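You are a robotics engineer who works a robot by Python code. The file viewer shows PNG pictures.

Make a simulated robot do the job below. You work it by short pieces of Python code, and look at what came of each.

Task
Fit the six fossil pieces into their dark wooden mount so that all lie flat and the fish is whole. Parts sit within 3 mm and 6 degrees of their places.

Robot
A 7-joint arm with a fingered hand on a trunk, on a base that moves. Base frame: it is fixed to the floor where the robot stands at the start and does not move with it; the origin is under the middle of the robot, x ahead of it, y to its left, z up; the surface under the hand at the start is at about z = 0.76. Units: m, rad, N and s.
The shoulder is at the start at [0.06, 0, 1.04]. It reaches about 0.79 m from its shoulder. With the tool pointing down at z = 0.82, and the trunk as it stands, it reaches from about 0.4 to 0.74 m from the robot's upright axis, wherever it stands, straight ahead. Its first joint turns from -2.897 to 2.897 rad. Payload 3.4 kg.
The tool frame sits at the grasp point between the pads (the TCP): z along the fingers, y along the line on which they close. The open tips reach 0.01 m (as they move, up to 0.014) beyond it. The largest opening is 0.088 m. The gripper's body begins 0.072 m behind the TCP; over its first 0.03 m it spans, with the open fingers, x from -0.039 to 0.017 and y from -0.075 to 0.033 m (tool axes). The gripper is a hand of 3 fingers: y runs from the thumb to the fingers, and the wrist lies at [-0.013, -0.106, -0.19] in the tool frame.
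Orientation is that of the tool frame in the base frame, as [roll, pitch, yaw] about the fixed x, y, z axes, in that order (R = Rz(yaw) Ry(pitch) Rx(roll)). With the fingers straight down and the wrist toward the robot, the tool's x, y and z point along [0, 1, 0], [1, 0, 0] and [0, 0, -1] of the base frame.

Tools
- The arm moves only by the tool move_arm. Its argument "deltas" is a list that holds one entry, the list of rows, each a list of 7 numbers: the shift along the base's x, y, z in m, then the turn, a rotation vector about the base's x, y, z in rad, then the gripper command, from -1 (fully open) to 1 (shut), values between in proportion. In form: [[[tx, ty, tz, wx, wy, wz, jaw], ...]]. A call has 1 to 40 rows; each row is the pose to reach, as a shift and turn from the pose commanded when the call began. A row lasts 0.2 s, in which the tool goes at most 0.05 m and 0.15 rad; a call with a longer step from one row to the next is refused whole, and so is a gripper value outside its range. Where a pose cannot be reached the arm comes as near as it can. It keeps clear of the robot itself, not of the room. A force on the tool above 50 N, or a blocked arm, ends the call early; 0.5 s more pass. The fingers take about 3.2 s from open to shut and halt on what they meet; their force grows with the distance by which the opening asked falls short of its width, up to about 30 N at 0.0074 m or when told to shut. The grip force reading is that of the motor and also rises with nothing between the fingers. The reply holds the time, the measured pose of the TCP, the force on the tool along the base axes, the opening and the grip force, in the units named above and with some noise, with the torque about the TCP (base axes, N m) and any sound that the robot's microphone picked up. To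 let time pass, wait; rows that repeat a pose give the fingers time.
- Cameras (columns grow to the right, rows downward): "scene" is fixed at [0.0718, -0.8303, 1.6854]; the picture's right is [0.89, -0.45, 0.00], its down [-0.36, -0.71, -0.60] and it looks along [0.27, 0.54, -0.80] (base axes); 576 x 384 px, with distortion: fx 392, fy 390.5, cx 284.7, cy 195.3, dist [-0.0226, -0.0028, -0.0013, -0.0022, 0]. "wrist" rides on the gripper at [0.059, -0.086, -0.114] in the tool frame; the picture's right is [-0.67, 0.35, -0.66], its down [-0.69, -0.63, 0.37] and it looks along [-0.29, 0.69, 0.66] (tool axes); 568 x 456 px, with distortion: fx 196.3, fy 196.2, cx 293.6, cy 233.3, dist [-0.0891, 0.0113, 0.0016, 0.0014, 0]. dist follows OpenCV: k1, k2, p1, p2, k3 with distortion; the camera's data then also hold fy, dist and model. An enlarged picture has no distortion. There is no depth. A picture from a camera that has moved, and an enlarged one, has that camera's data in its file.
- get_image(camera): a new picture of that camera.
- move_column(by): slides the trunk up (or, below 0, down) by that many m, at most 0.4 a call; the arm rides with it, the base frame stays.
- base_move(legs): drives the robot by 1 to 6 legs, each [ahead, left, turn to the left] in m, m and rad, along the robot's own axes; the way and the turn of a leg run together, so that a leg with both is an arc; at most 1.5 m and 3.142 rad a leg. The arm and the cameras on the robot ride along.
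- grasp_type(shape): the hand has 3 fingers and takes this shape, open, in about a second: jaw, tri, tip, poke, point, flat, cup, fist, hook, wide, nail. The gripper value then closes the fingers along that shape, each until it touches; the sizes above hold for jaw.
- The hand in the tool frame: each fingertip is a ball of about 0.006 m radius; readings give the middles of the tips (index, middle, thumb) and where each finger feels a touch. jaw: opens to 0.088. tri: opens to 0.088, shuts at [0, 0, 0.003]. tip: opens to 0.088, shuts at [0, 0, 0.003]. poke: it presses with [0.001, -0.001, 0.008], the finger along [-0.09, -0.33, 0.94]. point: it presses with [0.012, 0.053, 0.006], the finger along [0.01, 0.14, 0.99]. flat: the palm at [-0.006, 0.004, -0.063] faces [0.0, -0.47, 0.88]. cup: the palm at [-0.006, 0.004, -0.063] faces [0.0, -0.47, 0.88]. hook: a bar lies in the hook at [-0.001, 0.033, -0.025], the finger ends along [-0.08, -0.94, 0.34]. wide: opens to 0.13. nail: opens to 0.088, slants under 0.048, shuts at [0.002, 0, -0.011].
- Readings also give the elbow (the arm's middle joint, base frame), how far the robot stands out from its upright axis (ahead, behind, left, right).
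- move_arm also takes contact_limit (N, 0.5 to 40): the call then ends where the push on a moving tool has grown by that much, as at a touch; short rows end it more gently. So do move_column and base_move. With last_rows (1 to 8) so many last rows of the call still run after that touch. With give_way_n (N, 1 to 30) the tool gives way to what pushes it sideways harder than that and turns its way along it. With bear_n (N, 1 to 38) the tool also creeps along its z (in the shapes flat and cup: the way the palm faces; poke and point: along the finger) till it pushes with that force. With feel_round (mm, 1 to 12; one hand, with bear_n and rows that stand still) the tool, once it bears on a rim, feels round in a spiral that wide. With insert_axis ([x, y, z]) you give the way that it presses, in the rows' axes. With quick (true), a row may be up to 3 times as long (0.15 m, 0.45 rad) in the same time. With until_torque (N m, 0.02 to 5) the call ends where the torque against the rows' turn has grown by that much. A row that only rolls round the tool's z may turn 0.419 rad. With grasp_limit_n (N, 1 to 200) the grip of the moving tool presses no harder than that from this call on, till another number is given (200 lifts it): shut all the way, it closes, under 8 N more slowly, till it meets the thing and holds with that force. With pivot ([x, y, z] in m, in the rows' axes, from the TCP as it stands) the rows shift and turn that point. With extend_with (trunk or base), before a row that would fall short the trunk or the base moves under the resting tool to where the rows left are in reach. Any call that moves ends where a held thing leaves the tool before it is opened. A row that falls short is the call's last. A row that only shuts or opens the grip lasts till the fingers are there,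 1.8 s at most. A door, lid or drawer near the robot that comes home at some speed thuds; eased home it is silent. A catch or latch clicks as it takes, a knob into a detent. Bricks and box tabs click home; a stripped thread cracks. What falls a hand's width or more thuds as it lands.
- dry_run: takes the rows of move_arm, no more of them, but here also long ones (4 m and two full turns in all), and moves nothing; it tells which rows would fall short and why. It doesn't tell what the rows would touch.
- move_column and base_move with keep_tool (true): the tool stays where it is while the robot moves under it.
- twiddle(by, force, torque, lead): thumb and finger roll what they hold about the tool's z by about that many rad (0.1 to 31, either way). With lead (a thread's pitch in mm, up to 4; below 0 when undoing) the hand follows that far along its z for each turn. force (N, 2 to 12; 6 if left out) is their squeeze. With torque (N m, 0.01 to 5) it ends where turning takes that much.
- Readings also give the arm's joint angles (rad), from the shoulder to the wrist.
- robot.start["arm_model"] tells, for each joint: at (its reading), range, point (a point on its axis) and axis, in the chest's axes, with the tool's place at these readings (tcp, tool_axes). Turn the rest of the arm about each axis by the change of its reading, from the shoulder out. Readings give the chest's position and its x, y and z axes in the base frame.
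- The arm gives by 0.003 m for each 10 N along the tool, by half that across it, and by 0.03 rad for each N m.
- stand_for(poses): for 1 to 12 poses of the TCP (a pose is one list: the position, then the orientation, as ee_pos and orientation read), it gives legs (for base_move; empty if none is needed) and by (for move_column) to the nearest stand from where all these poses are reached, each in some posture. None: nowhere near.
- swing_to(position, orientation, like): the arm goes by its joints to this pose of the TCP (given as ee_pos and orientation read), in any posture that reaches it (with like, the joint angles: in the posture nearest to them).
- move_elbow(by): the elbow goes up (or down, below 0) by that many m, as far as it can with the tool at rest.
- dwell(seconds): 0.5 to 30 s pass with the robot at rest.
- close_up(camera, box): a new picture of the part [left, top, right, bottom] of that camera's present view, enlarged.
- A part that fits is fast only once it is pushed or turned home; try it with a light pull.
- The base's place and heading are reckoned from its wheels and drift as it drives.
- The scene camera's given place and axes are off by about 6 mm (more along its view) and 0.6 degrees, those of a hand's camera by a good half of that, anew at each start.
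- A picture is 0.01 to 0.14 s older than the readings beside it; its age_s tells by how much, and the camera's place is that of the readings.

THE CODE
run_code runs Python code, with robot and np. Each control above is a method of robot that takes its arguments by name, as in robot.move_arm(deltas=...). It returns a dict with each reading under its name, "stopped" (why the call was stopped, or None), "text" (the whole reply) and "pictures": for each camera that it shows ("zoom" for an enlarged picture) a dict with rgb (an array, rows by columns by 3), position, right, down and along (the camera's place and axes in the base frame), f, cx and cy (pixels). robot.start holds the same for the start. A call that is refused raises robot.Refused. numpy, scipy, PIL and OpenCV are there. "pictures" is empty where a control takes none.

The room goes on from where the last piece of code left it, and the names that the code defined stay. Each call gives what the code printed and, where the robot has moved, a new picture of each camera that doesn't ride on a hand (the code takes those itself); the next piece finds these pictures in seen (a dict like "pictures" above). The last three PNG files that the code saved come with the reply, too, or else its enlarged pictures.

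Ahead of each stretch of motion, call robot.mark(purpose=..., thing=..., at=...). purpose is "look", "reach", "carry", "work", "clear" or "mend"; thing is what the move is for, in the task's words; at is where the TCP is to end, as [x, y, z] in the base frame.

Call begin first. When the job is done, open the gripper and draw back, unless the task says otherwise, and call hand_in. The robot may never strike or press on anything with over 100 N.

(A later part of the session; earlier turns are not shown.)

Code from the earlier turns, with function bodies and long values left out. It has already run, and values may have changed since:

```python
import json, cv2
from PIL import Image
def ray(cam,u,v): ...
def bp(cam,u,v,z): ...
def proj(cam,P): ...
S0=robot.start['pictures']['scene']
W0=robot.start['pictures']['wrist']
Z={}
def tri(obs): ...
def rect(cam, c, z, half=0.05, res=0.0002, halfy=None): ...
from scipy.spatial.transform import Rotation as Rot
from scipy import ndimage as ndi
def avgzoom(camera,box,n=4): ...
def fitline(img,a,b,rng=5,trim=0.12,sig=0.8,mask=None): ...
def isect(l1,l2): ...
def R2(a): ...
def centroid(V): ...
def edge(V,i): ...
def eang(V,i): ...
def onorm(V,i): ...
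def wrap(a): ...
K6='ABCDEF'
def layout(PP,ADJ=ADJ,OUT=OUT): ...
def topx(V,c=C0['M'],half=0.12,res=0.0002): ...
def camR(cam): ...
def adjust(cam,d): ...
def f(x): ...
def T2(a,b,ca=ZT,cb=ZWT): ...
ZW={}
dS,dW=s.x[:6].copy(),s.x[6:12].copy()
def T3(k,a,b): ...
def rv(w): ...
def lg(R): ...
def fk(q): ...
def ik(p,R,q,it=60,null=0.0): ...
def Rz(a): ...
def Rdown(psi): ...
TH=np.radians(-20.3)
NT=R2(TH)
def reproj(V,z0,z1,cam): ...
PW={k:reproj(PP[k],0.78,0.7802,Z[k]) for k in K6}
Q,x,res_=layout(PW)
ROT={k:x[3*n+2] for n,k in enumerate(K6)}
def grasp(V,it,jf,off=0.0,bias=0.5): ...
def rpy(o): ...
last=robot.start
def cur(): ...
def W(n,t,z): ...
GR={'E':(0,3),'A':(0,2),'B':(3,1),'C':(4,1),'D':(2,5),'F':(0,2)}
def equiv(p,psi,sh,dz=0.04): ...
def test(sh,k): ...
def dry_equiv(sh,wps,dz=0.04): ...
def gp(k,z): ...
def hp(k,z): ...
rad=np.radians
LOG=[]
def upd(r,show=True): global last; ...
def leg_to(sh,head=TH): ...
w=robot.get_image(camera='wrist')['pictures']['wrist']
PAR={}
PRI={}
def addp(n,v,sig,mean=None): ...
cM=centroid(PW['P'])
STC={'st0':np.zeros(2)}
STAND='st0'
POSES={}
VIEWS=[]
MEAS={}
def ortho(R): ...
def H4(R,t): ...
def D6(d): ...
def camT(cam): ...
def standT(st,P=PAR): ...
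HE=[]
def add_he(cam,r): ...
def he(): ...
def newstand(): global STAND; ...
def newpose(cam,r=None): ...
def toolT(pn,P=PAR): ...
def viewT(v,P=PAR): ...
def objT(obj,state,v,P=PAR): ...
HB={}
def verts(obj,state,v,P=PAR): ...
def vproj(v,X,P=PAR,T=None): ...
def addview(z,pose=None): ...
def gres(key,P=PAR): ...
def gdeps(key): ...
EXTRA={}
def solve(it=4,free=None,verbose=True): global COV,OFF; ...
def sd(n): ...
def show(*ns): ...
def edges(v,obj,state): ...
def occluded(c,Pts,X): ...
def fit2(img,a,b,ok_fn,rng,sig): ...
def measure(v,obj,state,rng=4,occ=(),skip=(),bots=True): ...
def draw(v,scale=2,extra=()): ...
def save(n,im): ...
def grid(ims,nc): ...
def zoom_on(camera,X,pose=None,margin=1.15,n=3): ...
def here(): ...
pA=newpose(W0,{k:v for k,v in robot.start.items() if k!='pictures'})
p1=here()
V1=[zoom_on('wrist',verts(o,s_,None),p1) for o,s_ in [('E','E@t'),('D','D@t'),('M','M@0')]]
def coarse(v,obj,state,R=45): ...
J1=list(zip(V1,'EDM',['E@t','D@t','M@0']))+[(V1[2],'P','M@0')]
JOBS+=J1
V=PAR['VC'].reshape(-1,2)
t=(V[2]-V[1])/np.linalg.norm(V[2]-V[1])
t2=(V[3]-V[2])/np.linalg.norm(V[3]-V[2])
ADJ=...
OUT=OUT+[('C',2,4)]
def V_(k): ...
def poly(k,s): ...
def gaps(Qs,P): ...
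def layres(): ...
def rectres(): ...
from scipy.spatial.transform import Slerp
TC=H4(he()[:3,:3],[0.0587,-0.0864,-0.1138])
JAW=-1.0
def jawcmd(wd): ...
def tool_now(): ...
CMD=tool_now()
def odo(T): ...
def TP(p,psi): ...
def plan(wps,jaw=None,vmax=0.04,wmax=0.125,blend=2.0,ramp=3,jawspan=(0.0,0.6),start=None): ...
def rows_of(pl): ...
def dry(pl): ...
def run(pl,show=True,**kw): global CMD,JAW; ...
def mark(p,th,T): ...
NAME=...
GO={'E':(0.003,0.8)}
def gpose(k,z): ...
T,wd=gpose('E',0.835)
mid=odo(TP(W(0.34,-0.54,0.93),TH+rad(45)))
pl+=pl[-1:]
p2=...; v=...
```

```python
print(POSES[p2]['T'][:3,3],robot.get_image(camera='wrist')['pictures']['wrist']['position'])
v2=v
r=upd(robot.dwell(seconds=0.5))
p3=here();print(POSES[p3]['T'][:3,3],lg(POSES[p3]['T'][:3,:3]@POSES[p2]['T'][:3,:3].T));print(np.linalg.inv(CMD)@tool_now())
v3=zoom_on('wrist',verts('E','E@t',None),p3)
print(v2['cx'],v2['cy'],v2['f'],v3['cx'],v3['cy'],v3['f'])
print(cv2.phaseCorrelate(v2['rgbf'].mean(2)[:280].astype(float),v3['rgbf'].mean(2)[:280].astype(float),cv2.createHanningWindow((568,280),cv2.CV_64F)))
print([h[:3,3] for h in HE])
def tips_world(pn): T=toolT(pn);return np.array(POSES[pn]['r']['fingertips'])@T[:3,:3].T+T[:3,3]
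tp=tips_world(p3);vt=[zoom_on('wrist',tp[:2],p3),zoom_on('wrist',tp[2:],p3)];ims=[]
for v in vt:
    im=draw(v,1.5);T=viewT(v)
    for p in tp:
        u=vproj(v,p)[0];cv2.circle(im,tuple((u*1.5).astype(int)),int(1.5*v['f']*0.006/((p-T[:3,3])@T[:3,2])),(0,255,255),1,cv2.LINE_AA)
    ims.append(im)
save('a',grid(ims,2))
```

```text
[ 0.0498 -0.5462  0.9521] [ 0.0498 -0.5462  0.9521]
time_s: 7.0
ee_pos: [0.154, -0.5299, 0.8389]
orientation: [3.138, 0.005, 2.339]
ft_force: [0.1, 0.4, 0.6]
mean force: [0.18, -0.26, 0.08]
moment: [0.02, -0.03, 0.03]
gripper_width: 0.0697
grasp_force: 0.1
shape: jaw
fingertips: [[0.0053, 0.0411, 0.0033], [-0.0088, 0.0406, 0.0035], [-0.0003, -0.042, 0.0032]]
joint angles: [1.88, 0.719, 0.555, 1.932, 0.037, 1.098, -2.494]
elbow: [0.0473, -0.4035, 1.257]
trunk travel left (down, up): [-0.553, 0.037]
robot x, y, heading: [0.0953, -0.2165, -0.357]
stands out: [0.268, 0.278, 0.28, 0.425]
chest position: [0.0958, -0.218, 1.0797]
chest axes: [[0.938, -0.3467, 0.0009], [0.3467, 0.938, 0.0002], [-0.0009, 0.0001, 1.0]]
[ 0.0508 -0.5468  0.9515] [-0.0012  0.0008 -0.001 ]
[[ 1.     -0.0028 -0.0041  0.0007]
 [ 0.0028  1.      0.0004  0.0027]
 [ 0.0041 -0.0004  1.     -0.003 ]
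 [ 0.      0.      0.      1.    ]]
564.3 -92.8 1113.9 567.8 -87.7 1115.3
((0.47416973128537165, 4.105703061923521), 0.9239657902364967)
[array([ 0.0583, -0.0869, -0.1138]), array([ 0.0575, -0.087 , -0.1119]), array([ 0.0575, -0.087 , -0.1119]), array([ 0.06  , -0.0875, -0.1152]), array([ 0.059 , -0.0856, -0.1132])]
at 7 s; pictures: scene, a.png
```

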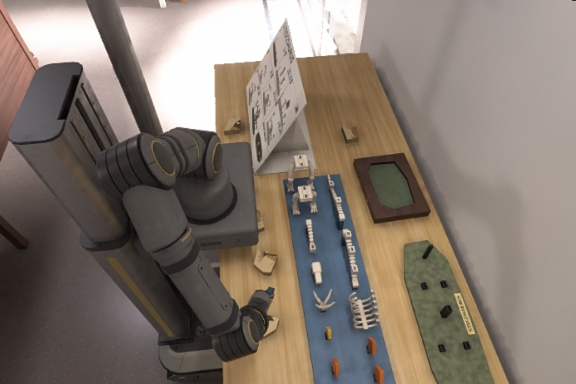

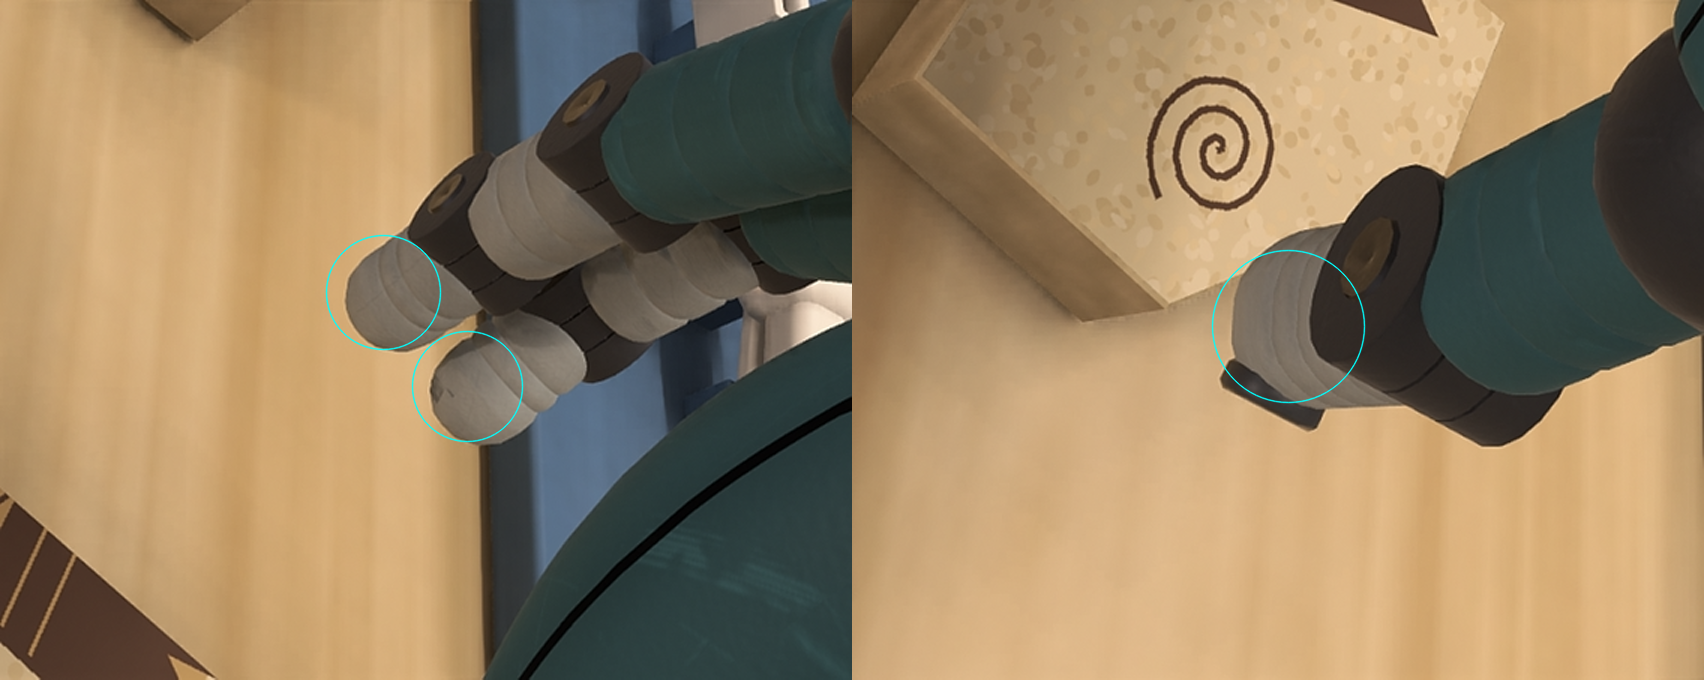

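```python
for n in POSES: PRI[n]=(np.zeros(6),np.array([.0007]*3+[.0015]*3))
PRI[p1]=(np.zeros(6),np.array([.0015]*3+[.002]*3))
def newpose(cam,r=None):
    n='p%d'%len(POSES);POSES[n]=dict(T=camT(cam),st=STAND,r=r,full=cam);addp(n,np.zeros(6),[.0007]*3+[.0015]*3);return n
def tipfac(v,i,uv,sg):
    p=np.r_[POSES[v['pose']]['r']['fingertips'][i],1]
    def fn():
        Y=np.linalg.inv(TC@D6(PAR['dW']))@p;return (Y[:2]/Y[2]*v['f']+[v['cx'],v['cy']]-uv)/sg
    EXTRA['tip%d_%d'%(v['id'],i)]=(['dW'],fn)
tipfac(vt[0],0,np.array([402,296])/1.5,3);tipfac(vt[0],1,np.array([486,390])/1.5,3);tipfac(vt[1],2,np.array([1312-852,322])/1.5,6)
CH=0.0006
def handcaps(tips):
    a,b,t=np.array(tips);C=[]
    for f_,kx in ((a,0.006),(b,-0.014)):
        k=np.array([kx,0.025,-0.068]);m=np.array([f_[0]+(kx-f_[0])*.3+.001,0.6*f_[1]+0.021,-0.028]);C+=[(f_,m,0.0075,0.0105),(m,k,0.0105,0.012)]
    m=np.array([0,0.55*t[1]-0.016,-0.043]);m0=t+[0,0,-0.016];C+=[(t,m0,0.009,0.011),(m0,m,0.011,0.012),(m,np.array([0,-0.03,-0.085]),0.016,0.02)]
    C+=[(np.array([-0.005,0.02,-0.075]),np.array([-0.012,-0.06,-0.13]),0.02,0.035),(np.array([-0.013,-0.064,-0.134]),np.array([-0.013,-0.106,-0.19]),0.048,0.055)]
    return C
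def sethandmask(v,pn=None):
    pn=pn or v['pose'];Tt=toolT(pn);T=np.linalg.inv(Tt)@viewT(v);H,W_=v['rgb'].shape[:2]
    U,V=np.meshgrid(np.arange(0,W_,2),np.arange(0,H,2));D=np.stack([(U-v['cx'])/v['f'],(V-v['cy'])/v['f'],np.ones(U.shape)],2)@T[:3,:3].T;D/=np.linalg.norm(D,axis=2,keepdims=True);ok=np.ones(U.shape,bool)
    for a,b,r0,r1 in handcaps(POSES[pn]['r']['fingertips']):
        for s in np.linspace(0,1,8):
            p=a+s*(b-a)-T[:3,3];d=D@p;ok&=~((d>0)&(p@p-d*d<(r0+s*(r1-r0))**2))
    v['mask']=cv2.resize(ok.astype(np.uint8),None,fx=2,fy=2,interpolation=cv2.INTER_NEAREST)[:H,:W_]>0
def fit2(img,a,b,ok_fn,rng,sig,dl=0.0):
    L=np.linalg.norm(b-a);t=(b-a)/L;n=np.array([-t[1],t[0]]);H,W_=img.shape[:2]
    s=np.linspace(0.07,0.93,int(max(8,min(L,400))));pts=a+s[:,None]*(b-a)
    ok=(pts[:,0]>6)&(pts[:,0]<W_-7)&(pts[:,1]>6)&(pts[:,1]<H-7)&ok_fn(s,pts)
    if ok.sum()<8 or ok.mean()*L<14: return None
    s=s[ok];pts=pts[ok];vis=ok.mean()*L;ex=np.abs(dl).max()+4
    st=0.25;o=np.arange(-rng-ex,rng+ex+.01,st);G=(pts[:,None,:]+o[None,:,None]*n).astype(np.float32)
    I=np.log(np.maximum(cv2.remap(img,G[...,0],G[...,1],cv2.INTER_CUBIC,borderMode=cv2.BORDER_REPLICATE),0)+25)
    F=np.stack([I.mean(2),1.5*(I[...,0]-I[...,2]),1.5*(I[...,1]-0.5*(I[...,0]+I[...,2]))],2)
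    g=ndi.gaussian_filter1d(ndi.gaussian_filter1d(F,1.0,axis=0,mode='nearest'),sig/st,axis=1,order=1)/st
    m=np.linalg.norm(g,axis=2,keepdims=True);g=g/np.sqrt(m+0.004)
    g=np.linalg.norm(ndi.gaussian_filter1d(g,max(3,len(s)/12),axis=0,mode='reflect'),axis=2)
    w=(s-s[0])/(s[-1]-s[0]);idx=np.arange(len(s))
    def sc1(o0,o1):
        x=((o0[...,None]*(1-w)+o1[...,None]*w)-o[0])/st;i=np.clip(np.floor(x).astype(int),0,len(o)-2);f=x-i
        return (g[idx,i]*(1-f)+g[idx,i+1]*f).mean(-1)
    def sc(o0,o1): return np.array([sc1(o0+d,o1+d) for d in np.atleast_1d(dl)])
    c=np.arange(-rng,rng+.01,0.5);A,B=np.meshgrid(c,c,indexing='ij');Sx=sc(A,B).sum(0);i=np.unravel_index(Sx.argmax(),Sx.shape)
    c2=np.arange(-.5,.51,0.1);A2,B2=np.meshgrid(A[i]+c2,B[i]+c2,indexing='ij');S3=sc(A2,B2);S2=S3.sum(0);j=np.unravel_index(S2.argmax(),S2.shape)
    return np.array([pts[0]+A2[j]*n,pts[-1]+B2[j]*n]),S3.max(0)[j]**2,vis
CHM=0.0
def measure(v,obj,state,rng=4,occ=(),skip=(),bots=True):
    X,E=edges(v,obj,state);T=viewT(v);uv=vproj(v,X);c=T[:3,3];dep=(X-c)@T[:3,2];M={};nn=len(X)//2;up=(X[0]-X[nn])/np.linalg.norm(X[0]-X[nn])
    OX=[verts(o,s_,v) for o,s_ in (occ or v.get('occ',())) if o!=obj and o not in 'PM']
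    for i,j,kind in E:
        if (i,j) in skip or (obj,i,j) in v.get('skip',()) or min(dep[i],dep[j])<0.02 or (kind=='bot' and (not bots or '@i' in state or '@f' in state or (v.get('nobot') and obj!='P'))): continue
        def okf(s,pts):
            s3=s/dep[j]/((1-s)/dep[i]+s/dep[j]);P3=X[i]+s3[:,None]*(X[j]-X[i]);ok=np.ones(len(s),bool)
            for O in OX: ok&=~occluded(c,P3,O)
            if v.get('mask') is not None:
                H,W_=v['mask'].shape;ii=np.clip(pts.round().astype(int),0,[W_-1,H-1]);ok&=v['mask'][ii[:,1],ii[:,0]]
            return ok
        dl=0.0;ch=CHM if obj in 'PM' else CH
        if kind=='top' and ch:
            out=np.cross(X[j]-X[i],up);out/=np.linalg.norm(out)*(-1 if obj=='P' else 1);m=(X[i]+X[j])/2;t=(uv[j]-uv[i])/np.linalg.norm(uv[j]-uv[i]);n=np.array([-t[1],t[0]])
            q=vproj(v,[m,m-ch*out+ch*up,m-ch*out],T=T);d=(q[1]-q[0])@n;dl=[0,d] if d*((q[2]-q[0])@n)>0 else [d]
        f_=fit2(v['rgbf'],uv[i],uv[j],okf,rng,0.9,dl)
        if f_ is None: continue
        a,b=f_[0];t=(b-a)/np.linalg.norm(b-a)
        f_=fit2(v['rgbf'],a+t*((uv[i]-a)@t),a+t*((uv[j]-a)@t),okf,1.0,0.8,dl)
        if f_ is None or f_[1]<0.003: continue
        mmpx=v['f']/(0.5*(dep[i]+dep[j]))/1000
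        sg=np.hypot(0.35,0.06*mmpx)*(1+0.006/f_[1])*max(1,np.sqrt(60/f_[2]))*(3 if kind=='bot' and obj!='P' else 1)
        M[(i,j)]=(f_[0],sg)
    MEAS[(v['id'],obj,state)]=M;return M
def local(v,obj,state,uv):
    T=np.linalg.inv(objT(obj,state,v))@viewT(v);D=np.c_[(uv-[v['cx'],v['cy']])/v['f'],np.ones(len(uv))]@T[:3,:3].T
    return T[:2,3]+D[:,:2]*((CH-T[2,3])/D[:,2])[:,None]
RES=0.00015;NG=600
def rectify(v,obj,state):
    g=(np.arange(NG)-NG/2)*RES;X,Y=np.meshgrid(g,g);T=objT(obj,state,v);Pw=np.c_[X.ravel(),Y.ravel(),np.full(X.size,CH)]@T[:3,:3].T+T[:3,3]
    uv=vproj(v,Pw).reshape(NG,NG,2).astype(np.float32);H,W_=v['rgb'].shape[:2]
    I=cv2.remap(v['rgbf'].mean(2),uv[...,0],uv[...,1],cv2.INTER_CUBIC,borderMode=cv2.BORDER_REPLICATE)
    m=np.ones((H,W_),np.uint8) if v.get('mask') is None else v['mask'].astype(np.uint8);ok=cv2.remap(m,uv[...,0],uv[...,1],cv2.INTER_NEAREST)>0;V=V_(obj)
    for i in range(len(V)): n=onorm(V,i);ok&=(X-V[i,0])*n[0]+(Y-V[i,1])*n[1]<-0.0016
    for o,s_ in v.get('occ',()):
        if o!=obj and '@h' in s_: ok&=~occluded(viewT(v)[:3,3],Pw,verts(o,s_,v)).reshape(NG,NG)
    J=np.array([uv[300,301]-uv[300,300],uv[301,300]-uv[300,300]]);return I,ok,uv,1/np.sqrt(abs(np.linalg.det(J)))
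def texmatch(va,sa,vb,sb,obj,verbose=False):
    Ia,ma,ua,pa=rectify(va,obj,sa);Ib,mb,ub,pb=rectify(vb,obj,sb);m=(ma&mb);mf=m.astype(np.float32);pm=max(pa,pb,1)
    def hp(I,p):
        G=lambda x,s:ndi.gaussian_filter(x,s);lo=G(I*mf,9)/(G(mf,9)+1e-6);return ((G(I,np.sqrt((1.0*pm)**2-(0.6*p)**2))-lo)/(lo+10)*mf).astype(np.float32)
    A,B=hp(Ia,pa),hp(Ib,pb);r=26;S=5;pa_,pb_,Ws=[],[],[]
    gy,gx=np.gradient(A)
    for y in range(40,NG-40,36):
        for x in range(40,NG-40,36):
            sl=np.s_[y-r:y+r+1,x-r:x+r+1];w=ndi.binary_erosion(m[y-r-6:y+r+7,x-r-6:x+r+7],iterations=5)[6:-6,6:-6]
            if w.mean()<0.6: continue
            a=A[sl][w];Jm=np.c_[gx[sl][w],gy[sl][w],a,np.ones(len(a))];yy,xx=np.mgrid[sl];yy=yy[w];xx=xx[w];d=np.zeros(2);Pi=np.linalg.pinv(Jm)
            for _ in range(10):
                b=ndi.map_coordinates(B,[yy+d[1],xx+d[0]],order=1);c=Pi@b
                d-=np.clip(c[:2]/max(c[2],0.4),-1,1)
            cc=np.corrcoef(a,b)[0,1]
            if cc<0.85 or np.abs(d).max()>7: continue
            Hs=Jm[:,:2].T@Jm[:,:2]*c[2]**2/(np.var(b-Jm@c)*12*pm**2+1e-9);Cv=np.linalg.inv(Hs)*RES**2+np.eye(2)*(0.00004**2+(0.2*pm*RES)**2)
            pa_.append(ua[y,x]);pb_.append([ndi.map_coordinates(ub[...,i],[[y+d[1]],[x+d[0]]],order=1)[0] for i in range(2)]);Ws.append(np.linalg.cholesky(np.linalg.inv(Cv)).T)
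    name='tex%d_%d_%s'%(va['id'],vb['id'],obj);EXTRA.pop(name,None)
    if len(Ws)<3: return 0
    pa_,pb_,Ws=np.array(pa_,float),np.array(pb_,float),np.array(Ws)
    def fn():
        r_=np.einsum('nij,nj->ni',Ws,local(va,obj,sa,pa_)-local(vb,obj,sb,pb_)).ravel();return r_
    EXTRA[name]=(list(dict.fromkeys(gdeps((va['id'],obj,sa))[1:]+gdeps((vb['id'],obj,sb))[1:])),fn);return len(Ws)
J2=[(v2,'E','E@t'),(v3,'E','E@t')]+[(zoom_on('wrist',verts(k,k+'@t',None),p3),k,k+'@t') for k in 'DC']
for j in J2: sethandmask(j[0]);print(coarse(*j))
solve()
JOBS+=J2
for rg in (5,2.5):
    for j in (J2 if rg==5 else JOBS): measure(*j,rng=rg)
    solve()
REF={'E':(v3,'E@t')}
for j in JOBS:
    if j[1]=='E' and j[0] is not v3: print(texmatch(v3,'E@t',j[0],'E@t','E'))
solve();show('dS','dW','zt','h','zm','dp','st1','gap',*POSES)
for k,(d,fn) in EXTRA.items(): print(k,np.std(fn()).round(2),end='; ')
for v in vt: sethandmask(v)
save('a',draw(v3));save('b',grid([draw(j[0],1) for j in J2[2:]]+[draw(v,1) for v in vt],2))
```

```text
[ 11. -15.]
[12. -9.]
[ 7. -3.]
[7. 0.]
n 355 median |r| 0.32 >3: 4
n 367 median |r| 0.37 >3: 9
n 365 median |r| 0.25 >3: 3
74
74
74
75
n 959 median |r| 0.19 >3: 8
dS [ 1.51 -0.69  6.61 -9.22 -0.35  9.31] +- [1.93 1.57 2.25 1.2  2.18 2.88]
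dW [-2.23 -0.83 -2.62 -1.65 -3.73 -4.7 ] +- [0.38 0.52 1.15 2.31 1.52 2.33]
zt [761.72] +- [1.16]
h [19.33] +- [0.12]
zm [787.08] +- [1.14]
dp [9.29] +- [0.1]
st1 [ 4.02 -5.5  -3.82] +- [1.03 1.14 1.76]
gap [0.15 0.65] +- [0.29 0.22]
p0 [-0.08  0.06  0.01  0.64  0.59  0.  ] +- [0.61 0.67 0.61 1.17 1.03 1.17]
p1 [-0.12 -0.78  0.08  0.12  0.54  0.08] +- [0.84 0.8  0.84 0.96 1.01 0.94]
p2 [-0.25  0.29  0.67 -1.8  -0.12 -0.82] +- [0.46 0.48 0.46 1.04 1.02 0.95]
p3 [ 0.22 -0.21 -0.83  0.89 -1.03  0.43] +- [0.46 0.48 0.46 0.92 0.91 0.89]
lay 0.26; rect 0.03; tip18_0 0.0; tip18_1 0.03; tip19_2 0.06; tex17_4_E 0.43; tex17_11_E 0.33; tex17_13_E 0.31; tex17_16_E 0.9;
at 7 s; pictures: a.png, b.png
```

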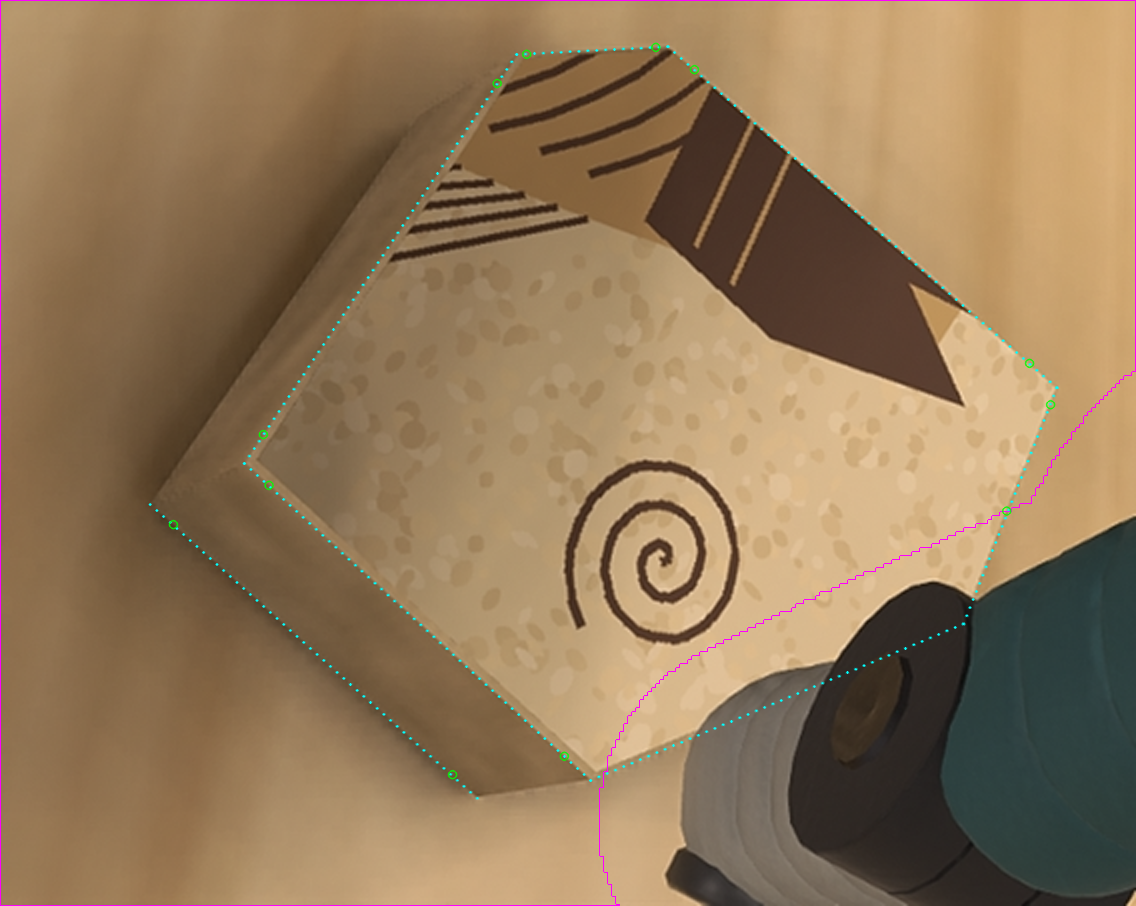

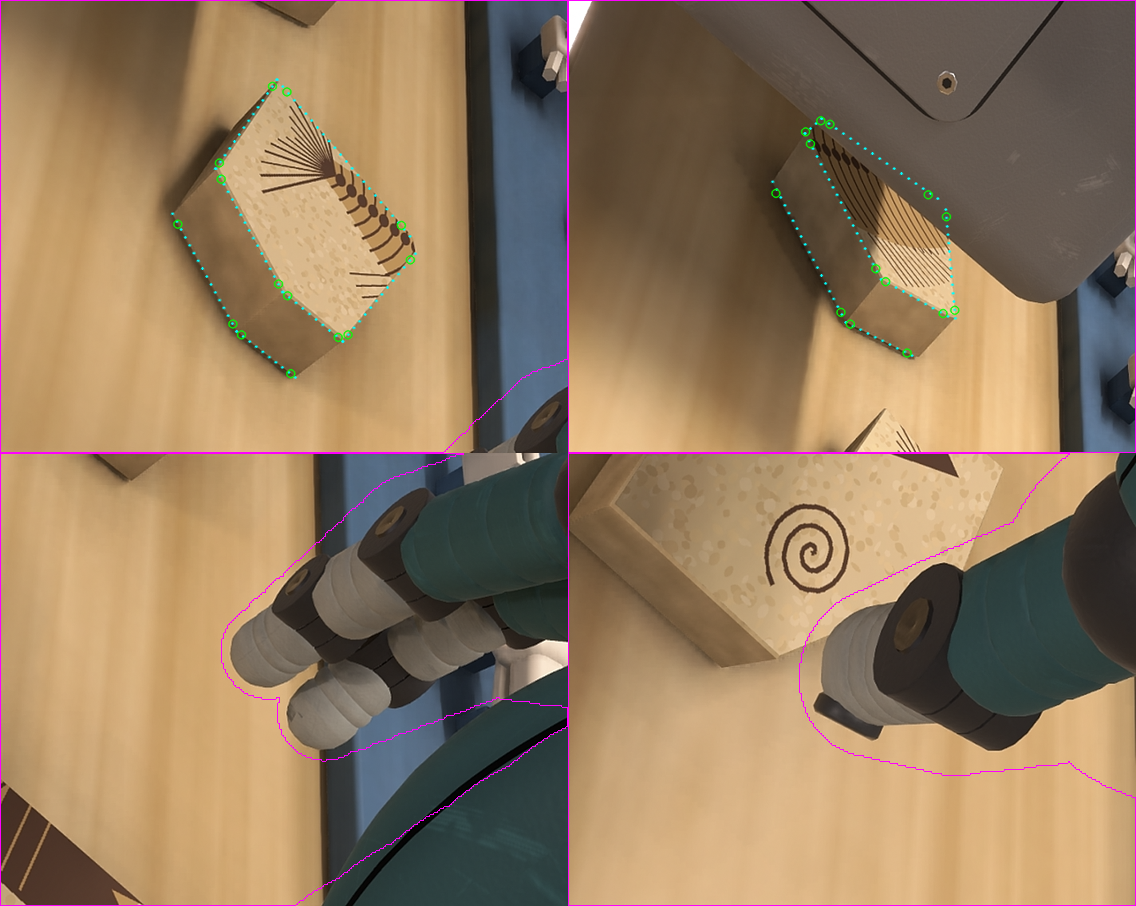

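```python
MEAS.pop((J2[3][0]['id'],'C','C@t'));JOBS.pop()
def handcaps(tips):
    a,b,t=np.array(tips);C=[]
    for f_,kx in ((a,0.006),(b,-0.014)):
        k=np.array([kx,0.025,-0.068]);m=np.array([f_[0]+(kx-f_[0])*.3+.001,0.6*f_[1]+0.021,-0.028]);C+=[(f_,m,0.0075,0.0105),(m,k,0.0105,0.012)]
    m=np.array([0,0.55*t[1]-0.016,-0.043]);m0=t+[0,0,-0.016];C+=[(t,m0,0.008,0.0088),(m0,m,0.0088,0.0105),(m+[0,.003,-.003],np.array([0,-0.024,-0.085]),0.0155,0.02)]
    C+=[(np.array([-0.005,0.02,-0.075]),np.array([-0.012,-0.06,-0.13]),0.02,0.035),(np.array([-0.013,-0.064,-0.134]),np.array([-0.013,-0.106,-0.19]),0.048,0.055)]
    return C
for j in JOBS:
    if j[1]=='E' and j[0] is not v3: texmatch(v3,'E@t',j[0],'E@t','E')
solve()
for k,(d,fn) in EXTRA.items(): print(k,np.std(fn()).round(2),end='; ')
def sync(pn):
    global CMD
    T=odo(toolT(pn));print('aim error mm/mrad',((T[:3,3]-CMD[:3,3])*1000).round(2),(lg(T[:3,:3]@CMD[:3,:3].T)*1000).round(1));CMD=T
sync(p3)
def ztop(): return PAR['zt'][0]+PAR['h'][0]+CH
T,wd=gpose('E',ztop()-0.0015);print(T[:3,3])
pl=plan([T],vmax=0.02);pl+=pl[-1:]*2
mark('reach',NAME['E'],T);run(pl)
def look_piece(k,pn,state,ref=True,rng=(5,2),crs=True):
    v=zoom_on('wrist',verts(k,state,dict(pose=pn)),pn);sethandmask(v)
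    if crs: print('coarse',coarse(v,k,state));solve(free=[pn,state,POSES[pn]['st']] if '@t' not in state else [pn,POSES[pn]['st']],verbose=False)
    for rg in rng: measure(v,k,state,rng=rg);solve(it=3,verbose=False)
    if k in REF:
        for _ in range(2): n=texmatch(*REF[k],v,state,k);solve(it=2,verbose=False)
        print('tex',n)
    JOBS.append((v,k,state));return v
def tips_rel(k,state,pn):
    T=np.linalg.inv(objT(k,state,dict(pose=pn)));p=tips_world(pn)@T[:3,:3].T+T[:3,3];V=V_(k)
    for q,e,nm in zip(p,(GR[k][1],GR[k][1],GR[k][0]),('index','middle','thumb')):
        a,b=edge(V,e);L=np.linalg.norm(b-a);print(nm,'centre off face %.1f, below top %.1f, along %.1f of %.1f'%((q[:2]-a)@onorm(V,e)*1e3,(CH-q[2])*1e3,(q[:2]-a)@(b-a)/L*1e3,L*1e3))
p4=here();v4=look_piece('E',p4,'E@t');show('dW','zt','h',p4);tips_rel('E','E@t',p4);sync(p4)
save('a',draw(v4));save('w',POSES[p4]['full']['rgb'])
```

```text
n 945 median |r| 0.18 >3: 9
lay 0.25; rect 0.03; tip18_0 0.0; tip18_1 0.03; tip19_2 0.06; tex17_4_E 0.41; tex17_11_E 0.33; tex17_13_E 0.3; tex17_16_E 0.91; aim error mm/mrad [0.91 2.47 3.68] [-1.6 -2.3 -2.1]
[ 0.1525 -0.5295  0.7801]
time_s: 8.7
ee_pos: [0.1532, -0.5308, 0.7795]
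orientation: [3.138, 0.005, 2.339]
ft_force: [-0.5, -0.6, 0.1]
mean force: [0.45, 0.21, -0.57]
moment: [0.0, 0.0, 0.01]
gripper_width: 0.0697
grasp_force: 0.0
shape: jaw
fingertips: [[0.0053, 0.0411, 0.0033], [-0.0088, 0.0406, 0.0035], [-0.0003, -0.042, 0.0032]]
joint angles: [1.827, 0.902, 0.485, 1.868, -0.021, 0.986, -2.51]
elbow: [0.038, -0.4303, 1.2174]
joints allow a turn about the tool's z of: [1.222, -1.92]
trunk travel left (down, up): [-0.553, 0.037]
robot x, y, heading: [0.0953, -0.2165, -0.357]
stands out: [0.268, 0.278, 0.28, 0.426]
chest position: [0.0958, -0.218, 1.0797]
chest axes: [[0.938, -0.3467, 0.0009], [0.3467, 0.938, 0.0003], [-0.0009, 0.0, 1.0]]
coarse [-44. -44.]
tex 0
dW [-2.21 -0.83 -2.84 -1.55 -3.93 -4.96] +- [0.38 0.52 1.15 2.31 1.52 2.33]
zt [762.37] +- [1.14]
h [19.3] +- [0.13]
p4 [-0.08  1.46  0.04 -0.97 -0.05 -0.17] +- [0.7  0.45 0.7  1.45 1.5  1.5 ]
index centre off face 12.6, below top 8.3, along 37.8 of 52.4
middle centre off face 11.8, below top 8.4, along 23.7 of 52.4
thumb centre off face 15.8, below top 8.1, along 28.9 of 37.3
aim error mm/mrad [ 0.41 -1.98 -2.82] [-3.6 -2.9 -2.6]
at 9 s; pictures: scene, a.png, w.png
```

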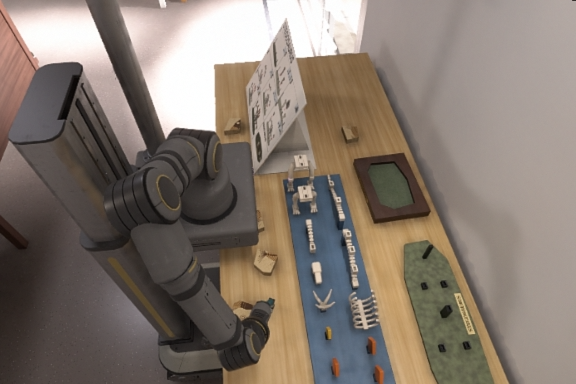

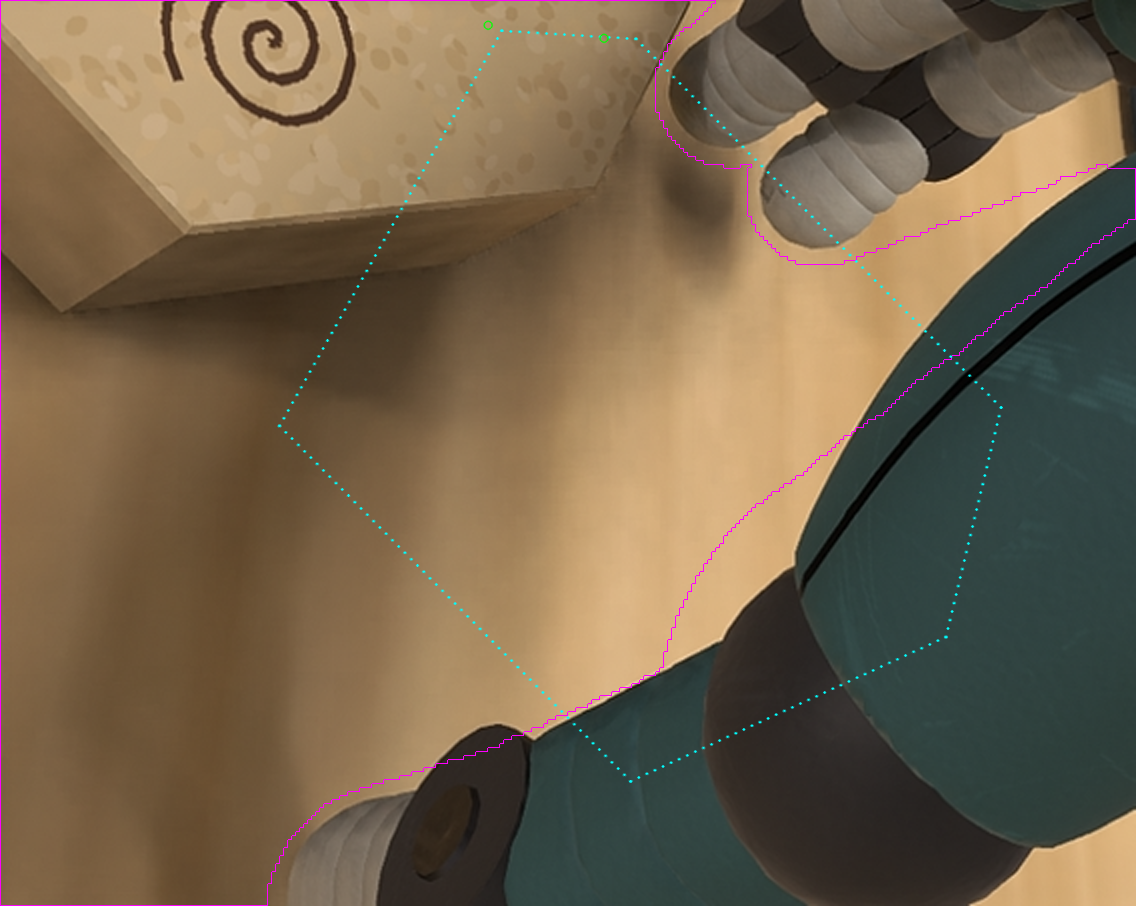

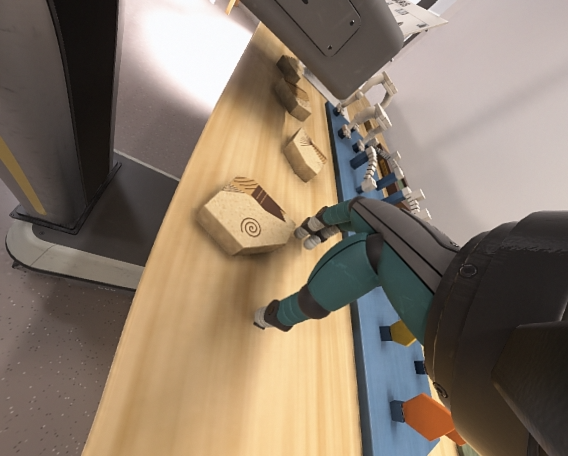

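```python
MEAS.pop((v4['id'],'E','E@t'));JOBS.pop();solve()
def fullcam(pn):
    T=viewT(dict(kind='wrist',pose=pn));c=dict(POSES[pn]['full']);c['position']=T[:3,3];c['right'],c['down'],c['along']=T[:3,:3].T;return c
def vbp(v,uv,z):
    T=viewT(v);d=T[:3,:3]@[(uv[0]-v['cx'])/v['f'],(uv[1]-v['cy'])/v['f'],1];return T[:3,3]+d*(z-T[2,3])/d[2]
a=vbp(v4,(187/2,234/2),ztop()-CH)[:2];b=vbp(v4,(597/2,186/2),ztop()-CH)[:2];V=V_('E')
print(np.linalg.norm(b-a),np.linalg.norm(V[2]-V[1]))
th=np.arctan2(*(b-a)[::-1])-eang(V,1);addp('E@t2',[*(a-R2(th)@V[1]),th],[.05,.05,.5]);print(PAR['E@t'],PAR['E@t2'])
def handcaps(tips):
    a,b,t=np.array(tips);C=[]
    for f_,kx in ((a,0.006),(b,-0.014)):
        k=np.array([kx,0.025,-0.068]);m=np.array([f_[0]+(kx-f_[0])*.3+.001,0.6*f_[1]+0.021,-0.028]);C+=[(f_,m,0.0075,0.0105),(m,k,0.0105,0.012)]
    m=np.array([0,0.55*t[1]-0.016,-0.043]);m0=t+[0,0,-0.016];C+=[(t,m0,0.008,0.0095),(m0,m,0.0095,0.011),(m+[0,.003,-.006],np.array([0.002,-0.026,-0.068]),0.0135,0.02),(np.array([0.002,-0.026,-0.068]),np.array([0,-0.024,-0.085]),0.02,0.02)]
    C+=[(np.array([-0.005,0.02,-0.075]),np.array([-0.012,-0.06,-0.13]),0.02,0.035),(np.array([-0.013,-0.064,-0.134]),np.array([-0.013,-0.106,-0.19]),0.048,0.055)]
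    return C
v4=zoom_on('wrist',verts('E','E@t2',None),p4);sethandmask(v4)
vs=zoom_on('scene',verts('E','E@t2',None));sethandmask(vs,p4)
vD=zoom_on('wrist',verts('D','D@t',None),p4);print(coarse(vD,'D','D@t'))
vM=zoom_on('scene',verts('M','M@0',None));MEAS[(vM['id'],'M','M@0')]={};MEAS[(vM['id'],'P','M@0')]={}
for rg in (12,5,2):
    measure(v4,'E','E@t2',rng=rg);measure(vD,'D','D@t',rng=rg);solve(it=3,verbose=False)
for _ in range(2): print(texmatch(*REF['E'],v4,'E@t2','E'));solve(it=2)
JOBS+=[(v4,'E','E@t2'),(vD,'D','D@t')]
MEAS[(vs['id'],'E','E@t2')]={}
show('dW','zt','h',p4,'E@t','E@t2','gap');sync(p4);print(PAR['E@t2'][:2]@NT);tips_rel('E','E@t2',p4)
save('a',draw(v4));save('b',grid([draw(vs,1),draw(vM,1),draw(vD,1)],3))
```

```text
n 945 median |r| 0.18 >3: 9
0.039313828076905054 0.03929531345967728
[ 0.1587 -0.5358  0.9836] [ 0.1314 -0.4909  0.974 ]
[1. 5.]
73
n 1123 median |r| 0.16 >3: 9
73
n 1123 median |r| 0.17 >3: 9
dW [-2.25 -0.82 -2.64 -1.55 -3.56 -4.49] +- [0.38 0.52 1.14 2.29 1.46 2.31]
zt [761.32] +- [1.08]
h [19.33] +- [0.11]
p4 [ 0.02 -0.23 -0.65  0.66  0.24  0.3 ] +- [0.44 0.45 0.42 1.08 0.95 1.05]
E@t [ 158.9  -536.    982.51] +- [ 1.29  1.1  11.87]
E@t2 [ 131.5  -490.8   962.18] +- [ 1.23  1.05 11.97]
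gap [0.2  0.62] +- [0.29 0.22]
aim error mm/mrad [-0.4   1.6   1.21] [ 1.5 -0.5  0.7]
[ 0.2936 -0.4147]
index centre off face 1.7, below top 6.0, along -10.5 of 52.5
middle centre off face 1.2, below top 6.1, along -24.6 of 52.5
thumb centre off face 21.5, below top 6.0, along 80.1 of 37.4
at 9 s; pictures: a.png, b.png
```

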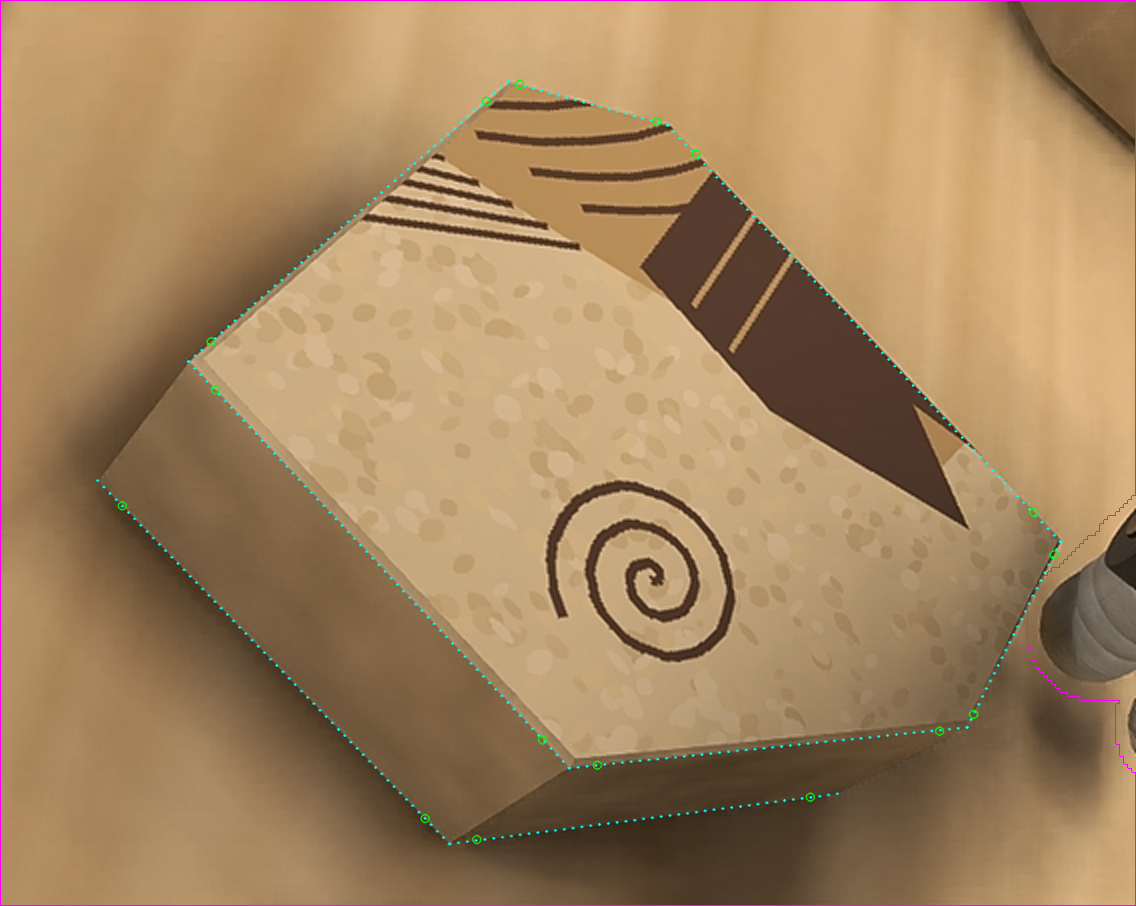

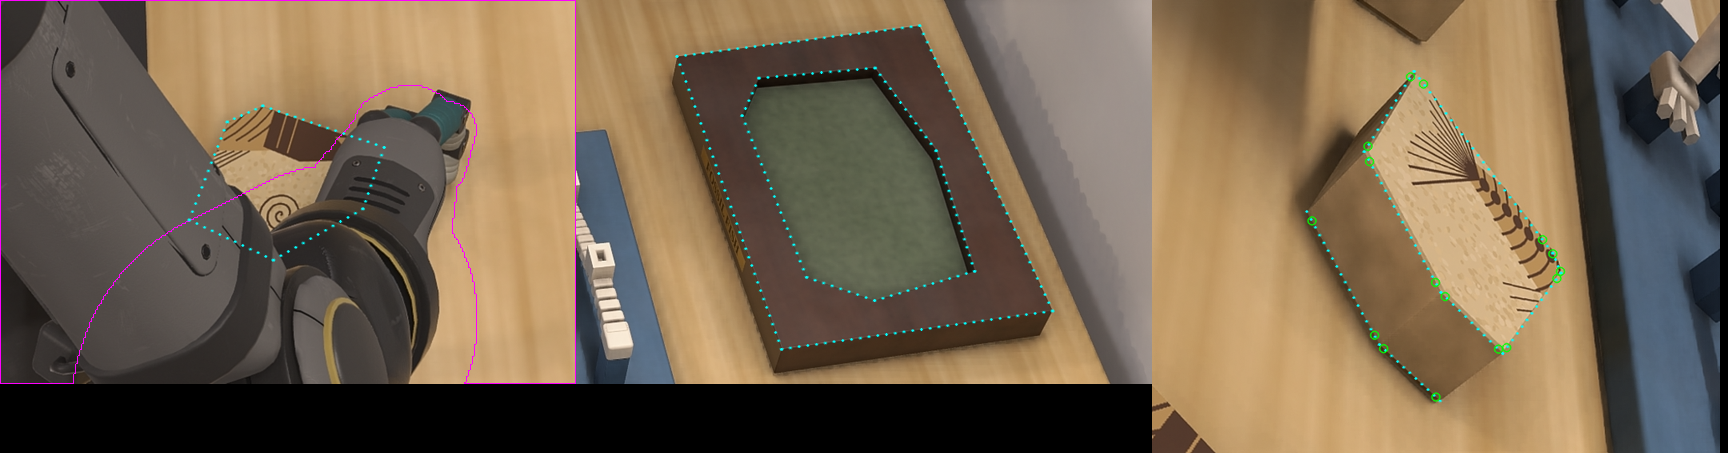

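```python
TS={k:k+'@t' for k in K6};TS['E']='E@t2';REF['E']=(v4,'E@t2')
def gpose(k,z):
    g=grasp(poly(k,TS[k]),*GR[k],*GO[k]);return odo(TP(np.r_[g[0],z],g[1])),g[2]
def up(T,dz): T=T.copy();T[2,3]+=dz;return T
T,wd=gpose('E',ztop()-0.0012)
pl=plan([up(CMD,0.024),up(T,0.024),T],vmax=0.016,blend=1.0,ramp=2);pl+=pl[-1:]*2
if dry(pl):
    mark('mend',NAME['E'],T);run(pl)
    p5=here();v5=look_piece('E',p5,'E@t2');show('dW','zt','h',p5);tips_rel('E','E@t2',p5);sync(p5)
    save('a',draw(v5))
```

```text
11 rows: every row is in reach
time_s: 11.0
ee_pos: [0.1247, -0.4845, 0.779]
orientation: [-3.141, -0.004, 2.331]
ft_force: [0.4, -0.5, 0.7]
mean force: [0.0, 0.29, -0.27]
moment: [0.02, 0.02, -0.02]
gripper_width: 0.0697
grasp_force: 0.1
shape: jaw
fingertips: [[0.0053, 0.0411, 0.0033], [-0.0088, 0.0406, 0.0035], [-0.0003, -0.042, 0.0032]]
joint angles: [1.955, 0.819, 0.482, 2.044, -0.056, 0.923, -2.573]
elbow: [0.0231, -0.4047, 1.2363]
joints allow a turn about the tool's z of: [1.047, -1.92]
trunk travel left (down, up): [-0.553, 0.037]
robot x, y, heading: [0.0953, -0.2165, -0.357]
stands out: [0.268, 0.278, 0.28, 0.39]
chest position: [0.0957, -0.2179, 1.0792]
chest axes: [[0.938, -0.3467, 0.001], [0.3467, 0.938, 0.0002], [-0.001, 0.0002, 1.0]]
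coarse [9. 8.]
tex 57
dW [-2.3  -0.94 -2.71 -2.15 -3.22 -3.59] +- [0.37 0.51 1.14 2.22 1.41 2.25]
zt [761.14] +- [1.03]
h [19.33] +- [0.1]
p5 [-0.31 -0.67 -1.19  0.44 -0.3   0.87] +- [0.4  0.38 0.38 1.04 0.96 0.93]
index centre off face 13.9, below top 4.7, along 41.5 of 52.5
middle centre off face 13.3, below top 5.0, along 27.4 of 52.5
thumb centre off face 14.6, below top 4.4, along 26.4 of 37.4
aim error mm/mrad [-0.04  0.44 -0.3 ] [ 0.5  4.7 10.2]
at 11 s; pictures: scene, a.png
```

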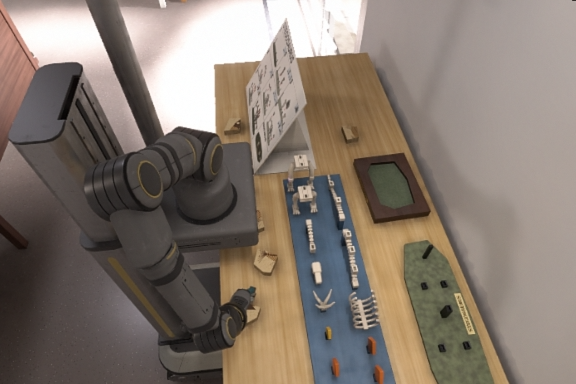

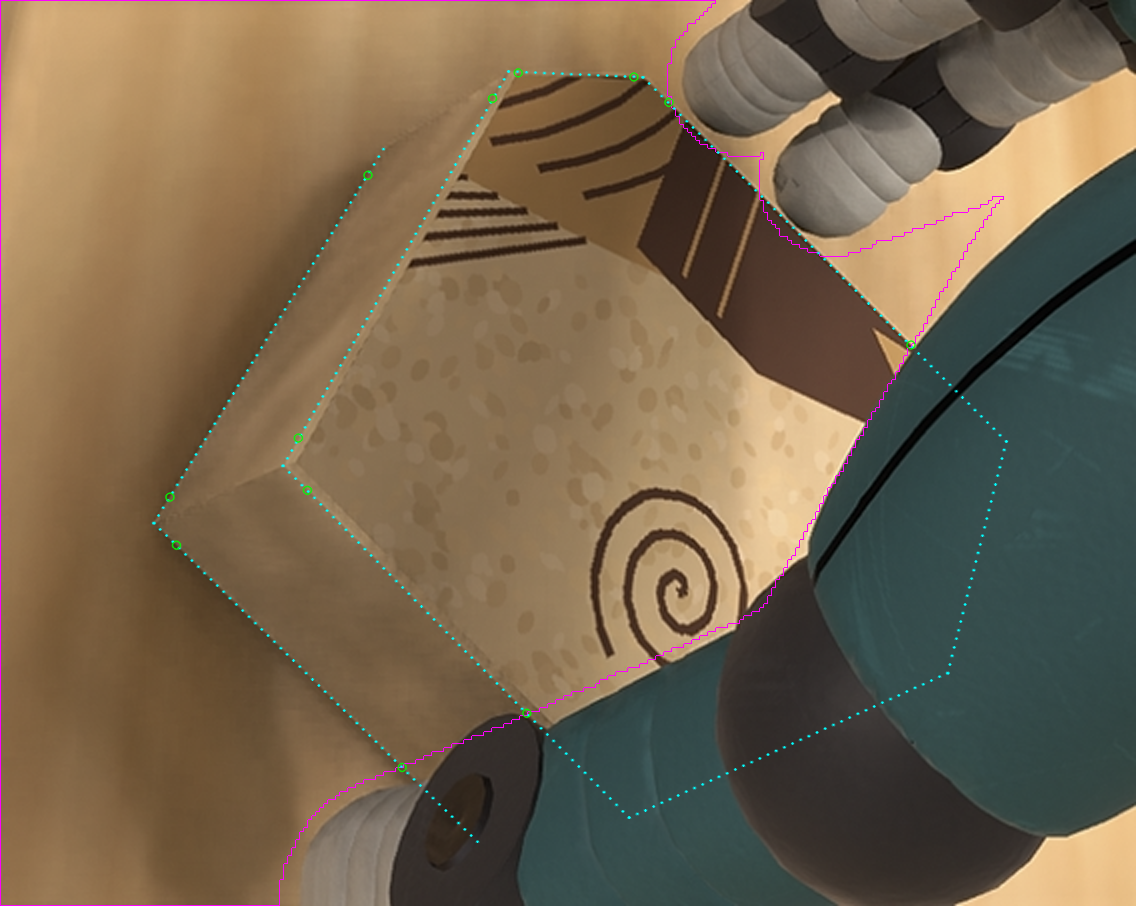

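```python
mark('reach',NAME['E'],CMD)
run([(CMD,1.0)]*2,grasp_limit_n=10)
def inhand(k,pn,frm,name,frm_pn=None):
    HB[name]=np.linalg.inv(toolT(frm_pn or pn))@objT(k,frm,dict(pose=frm_pn or pn));addp(name,np.zeros(6),[.005]*3+[.1]*3)
def hand_pose(state):
    T=HB[state]@D6(PAR[state]);return T
p6=here();inhand('E',p6,'E@t2','E@h0',p5)
v6=look_piece('E',p6,'E@h0');show('E@h0',p6);tips_rel('E','E@h0',p6);save('a',draw(v6))
```

```text
time_s: 12.6
ee_pos: [0.125, -0.4846, 0.7792]
orientation: [-3.141, -0.002, 2.331]
ft_force: [0.8, 0.7, 0.4]
mean force: [0.09, -0.03, 0.08]
moment: [0.02, 0.02, 0.02]
gripper_width: 0.0501
grasp_force: 10.3
shape: jaw
fingertips: [[0.0043, 0.0305, 0.0031], [-0.0087, 0.0305, 0.0032], [-0.0003, -0.0327, 0.0023]]
touch: [[0.0051, 0.0263, 0.0032], [-0.0097, 0.0258, 0.0025], [-0.0001, -0.0279, 0.0031]]
joint angles: [1.955, 0.817, 0.482, 2.046, -0.056, 0.922, -2.573]
elbow: [0.0221, -0.4048, 1.2336]
joints allow a turn about the tool's z of: [1.047, -1.92]
trunk travel left (down, up): [-0.553, 0.037]
robot x, y, heading: [0.0953, -0.2165, -0.357]
stands out: [0.268, 0.278, 0.28, 0.39]
chest position: [0.0958, -0.2179, 1.0792]
chest axes: [[0.938, -0.3467, 0.001], [0.3467, 0.938, 0.0002], [-0.001, 0.0002, 1.0]]
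coarse [0. 5.]
tex 46
E@h0 [-1.    0.45 -0.19  1.5  -2.35  9.54] +- [ 0.78  0.76  0.87  1.31  1.47 11.7 ]
p6 [0. 0. 0. 0. 0. 0.] +- [0.7 0.7 0.7 1.5 1.5 1.5]
index centre off face 4.4, below top 4.4, along 40.1 of 52.5
middle centre off face 4.2, below top 4.5, along 27.1 of 52.5
thumb centre off face 4.2, below top 3.3, along 25.4 of 37.4
at 13 s; pictures: scene, a.png
```

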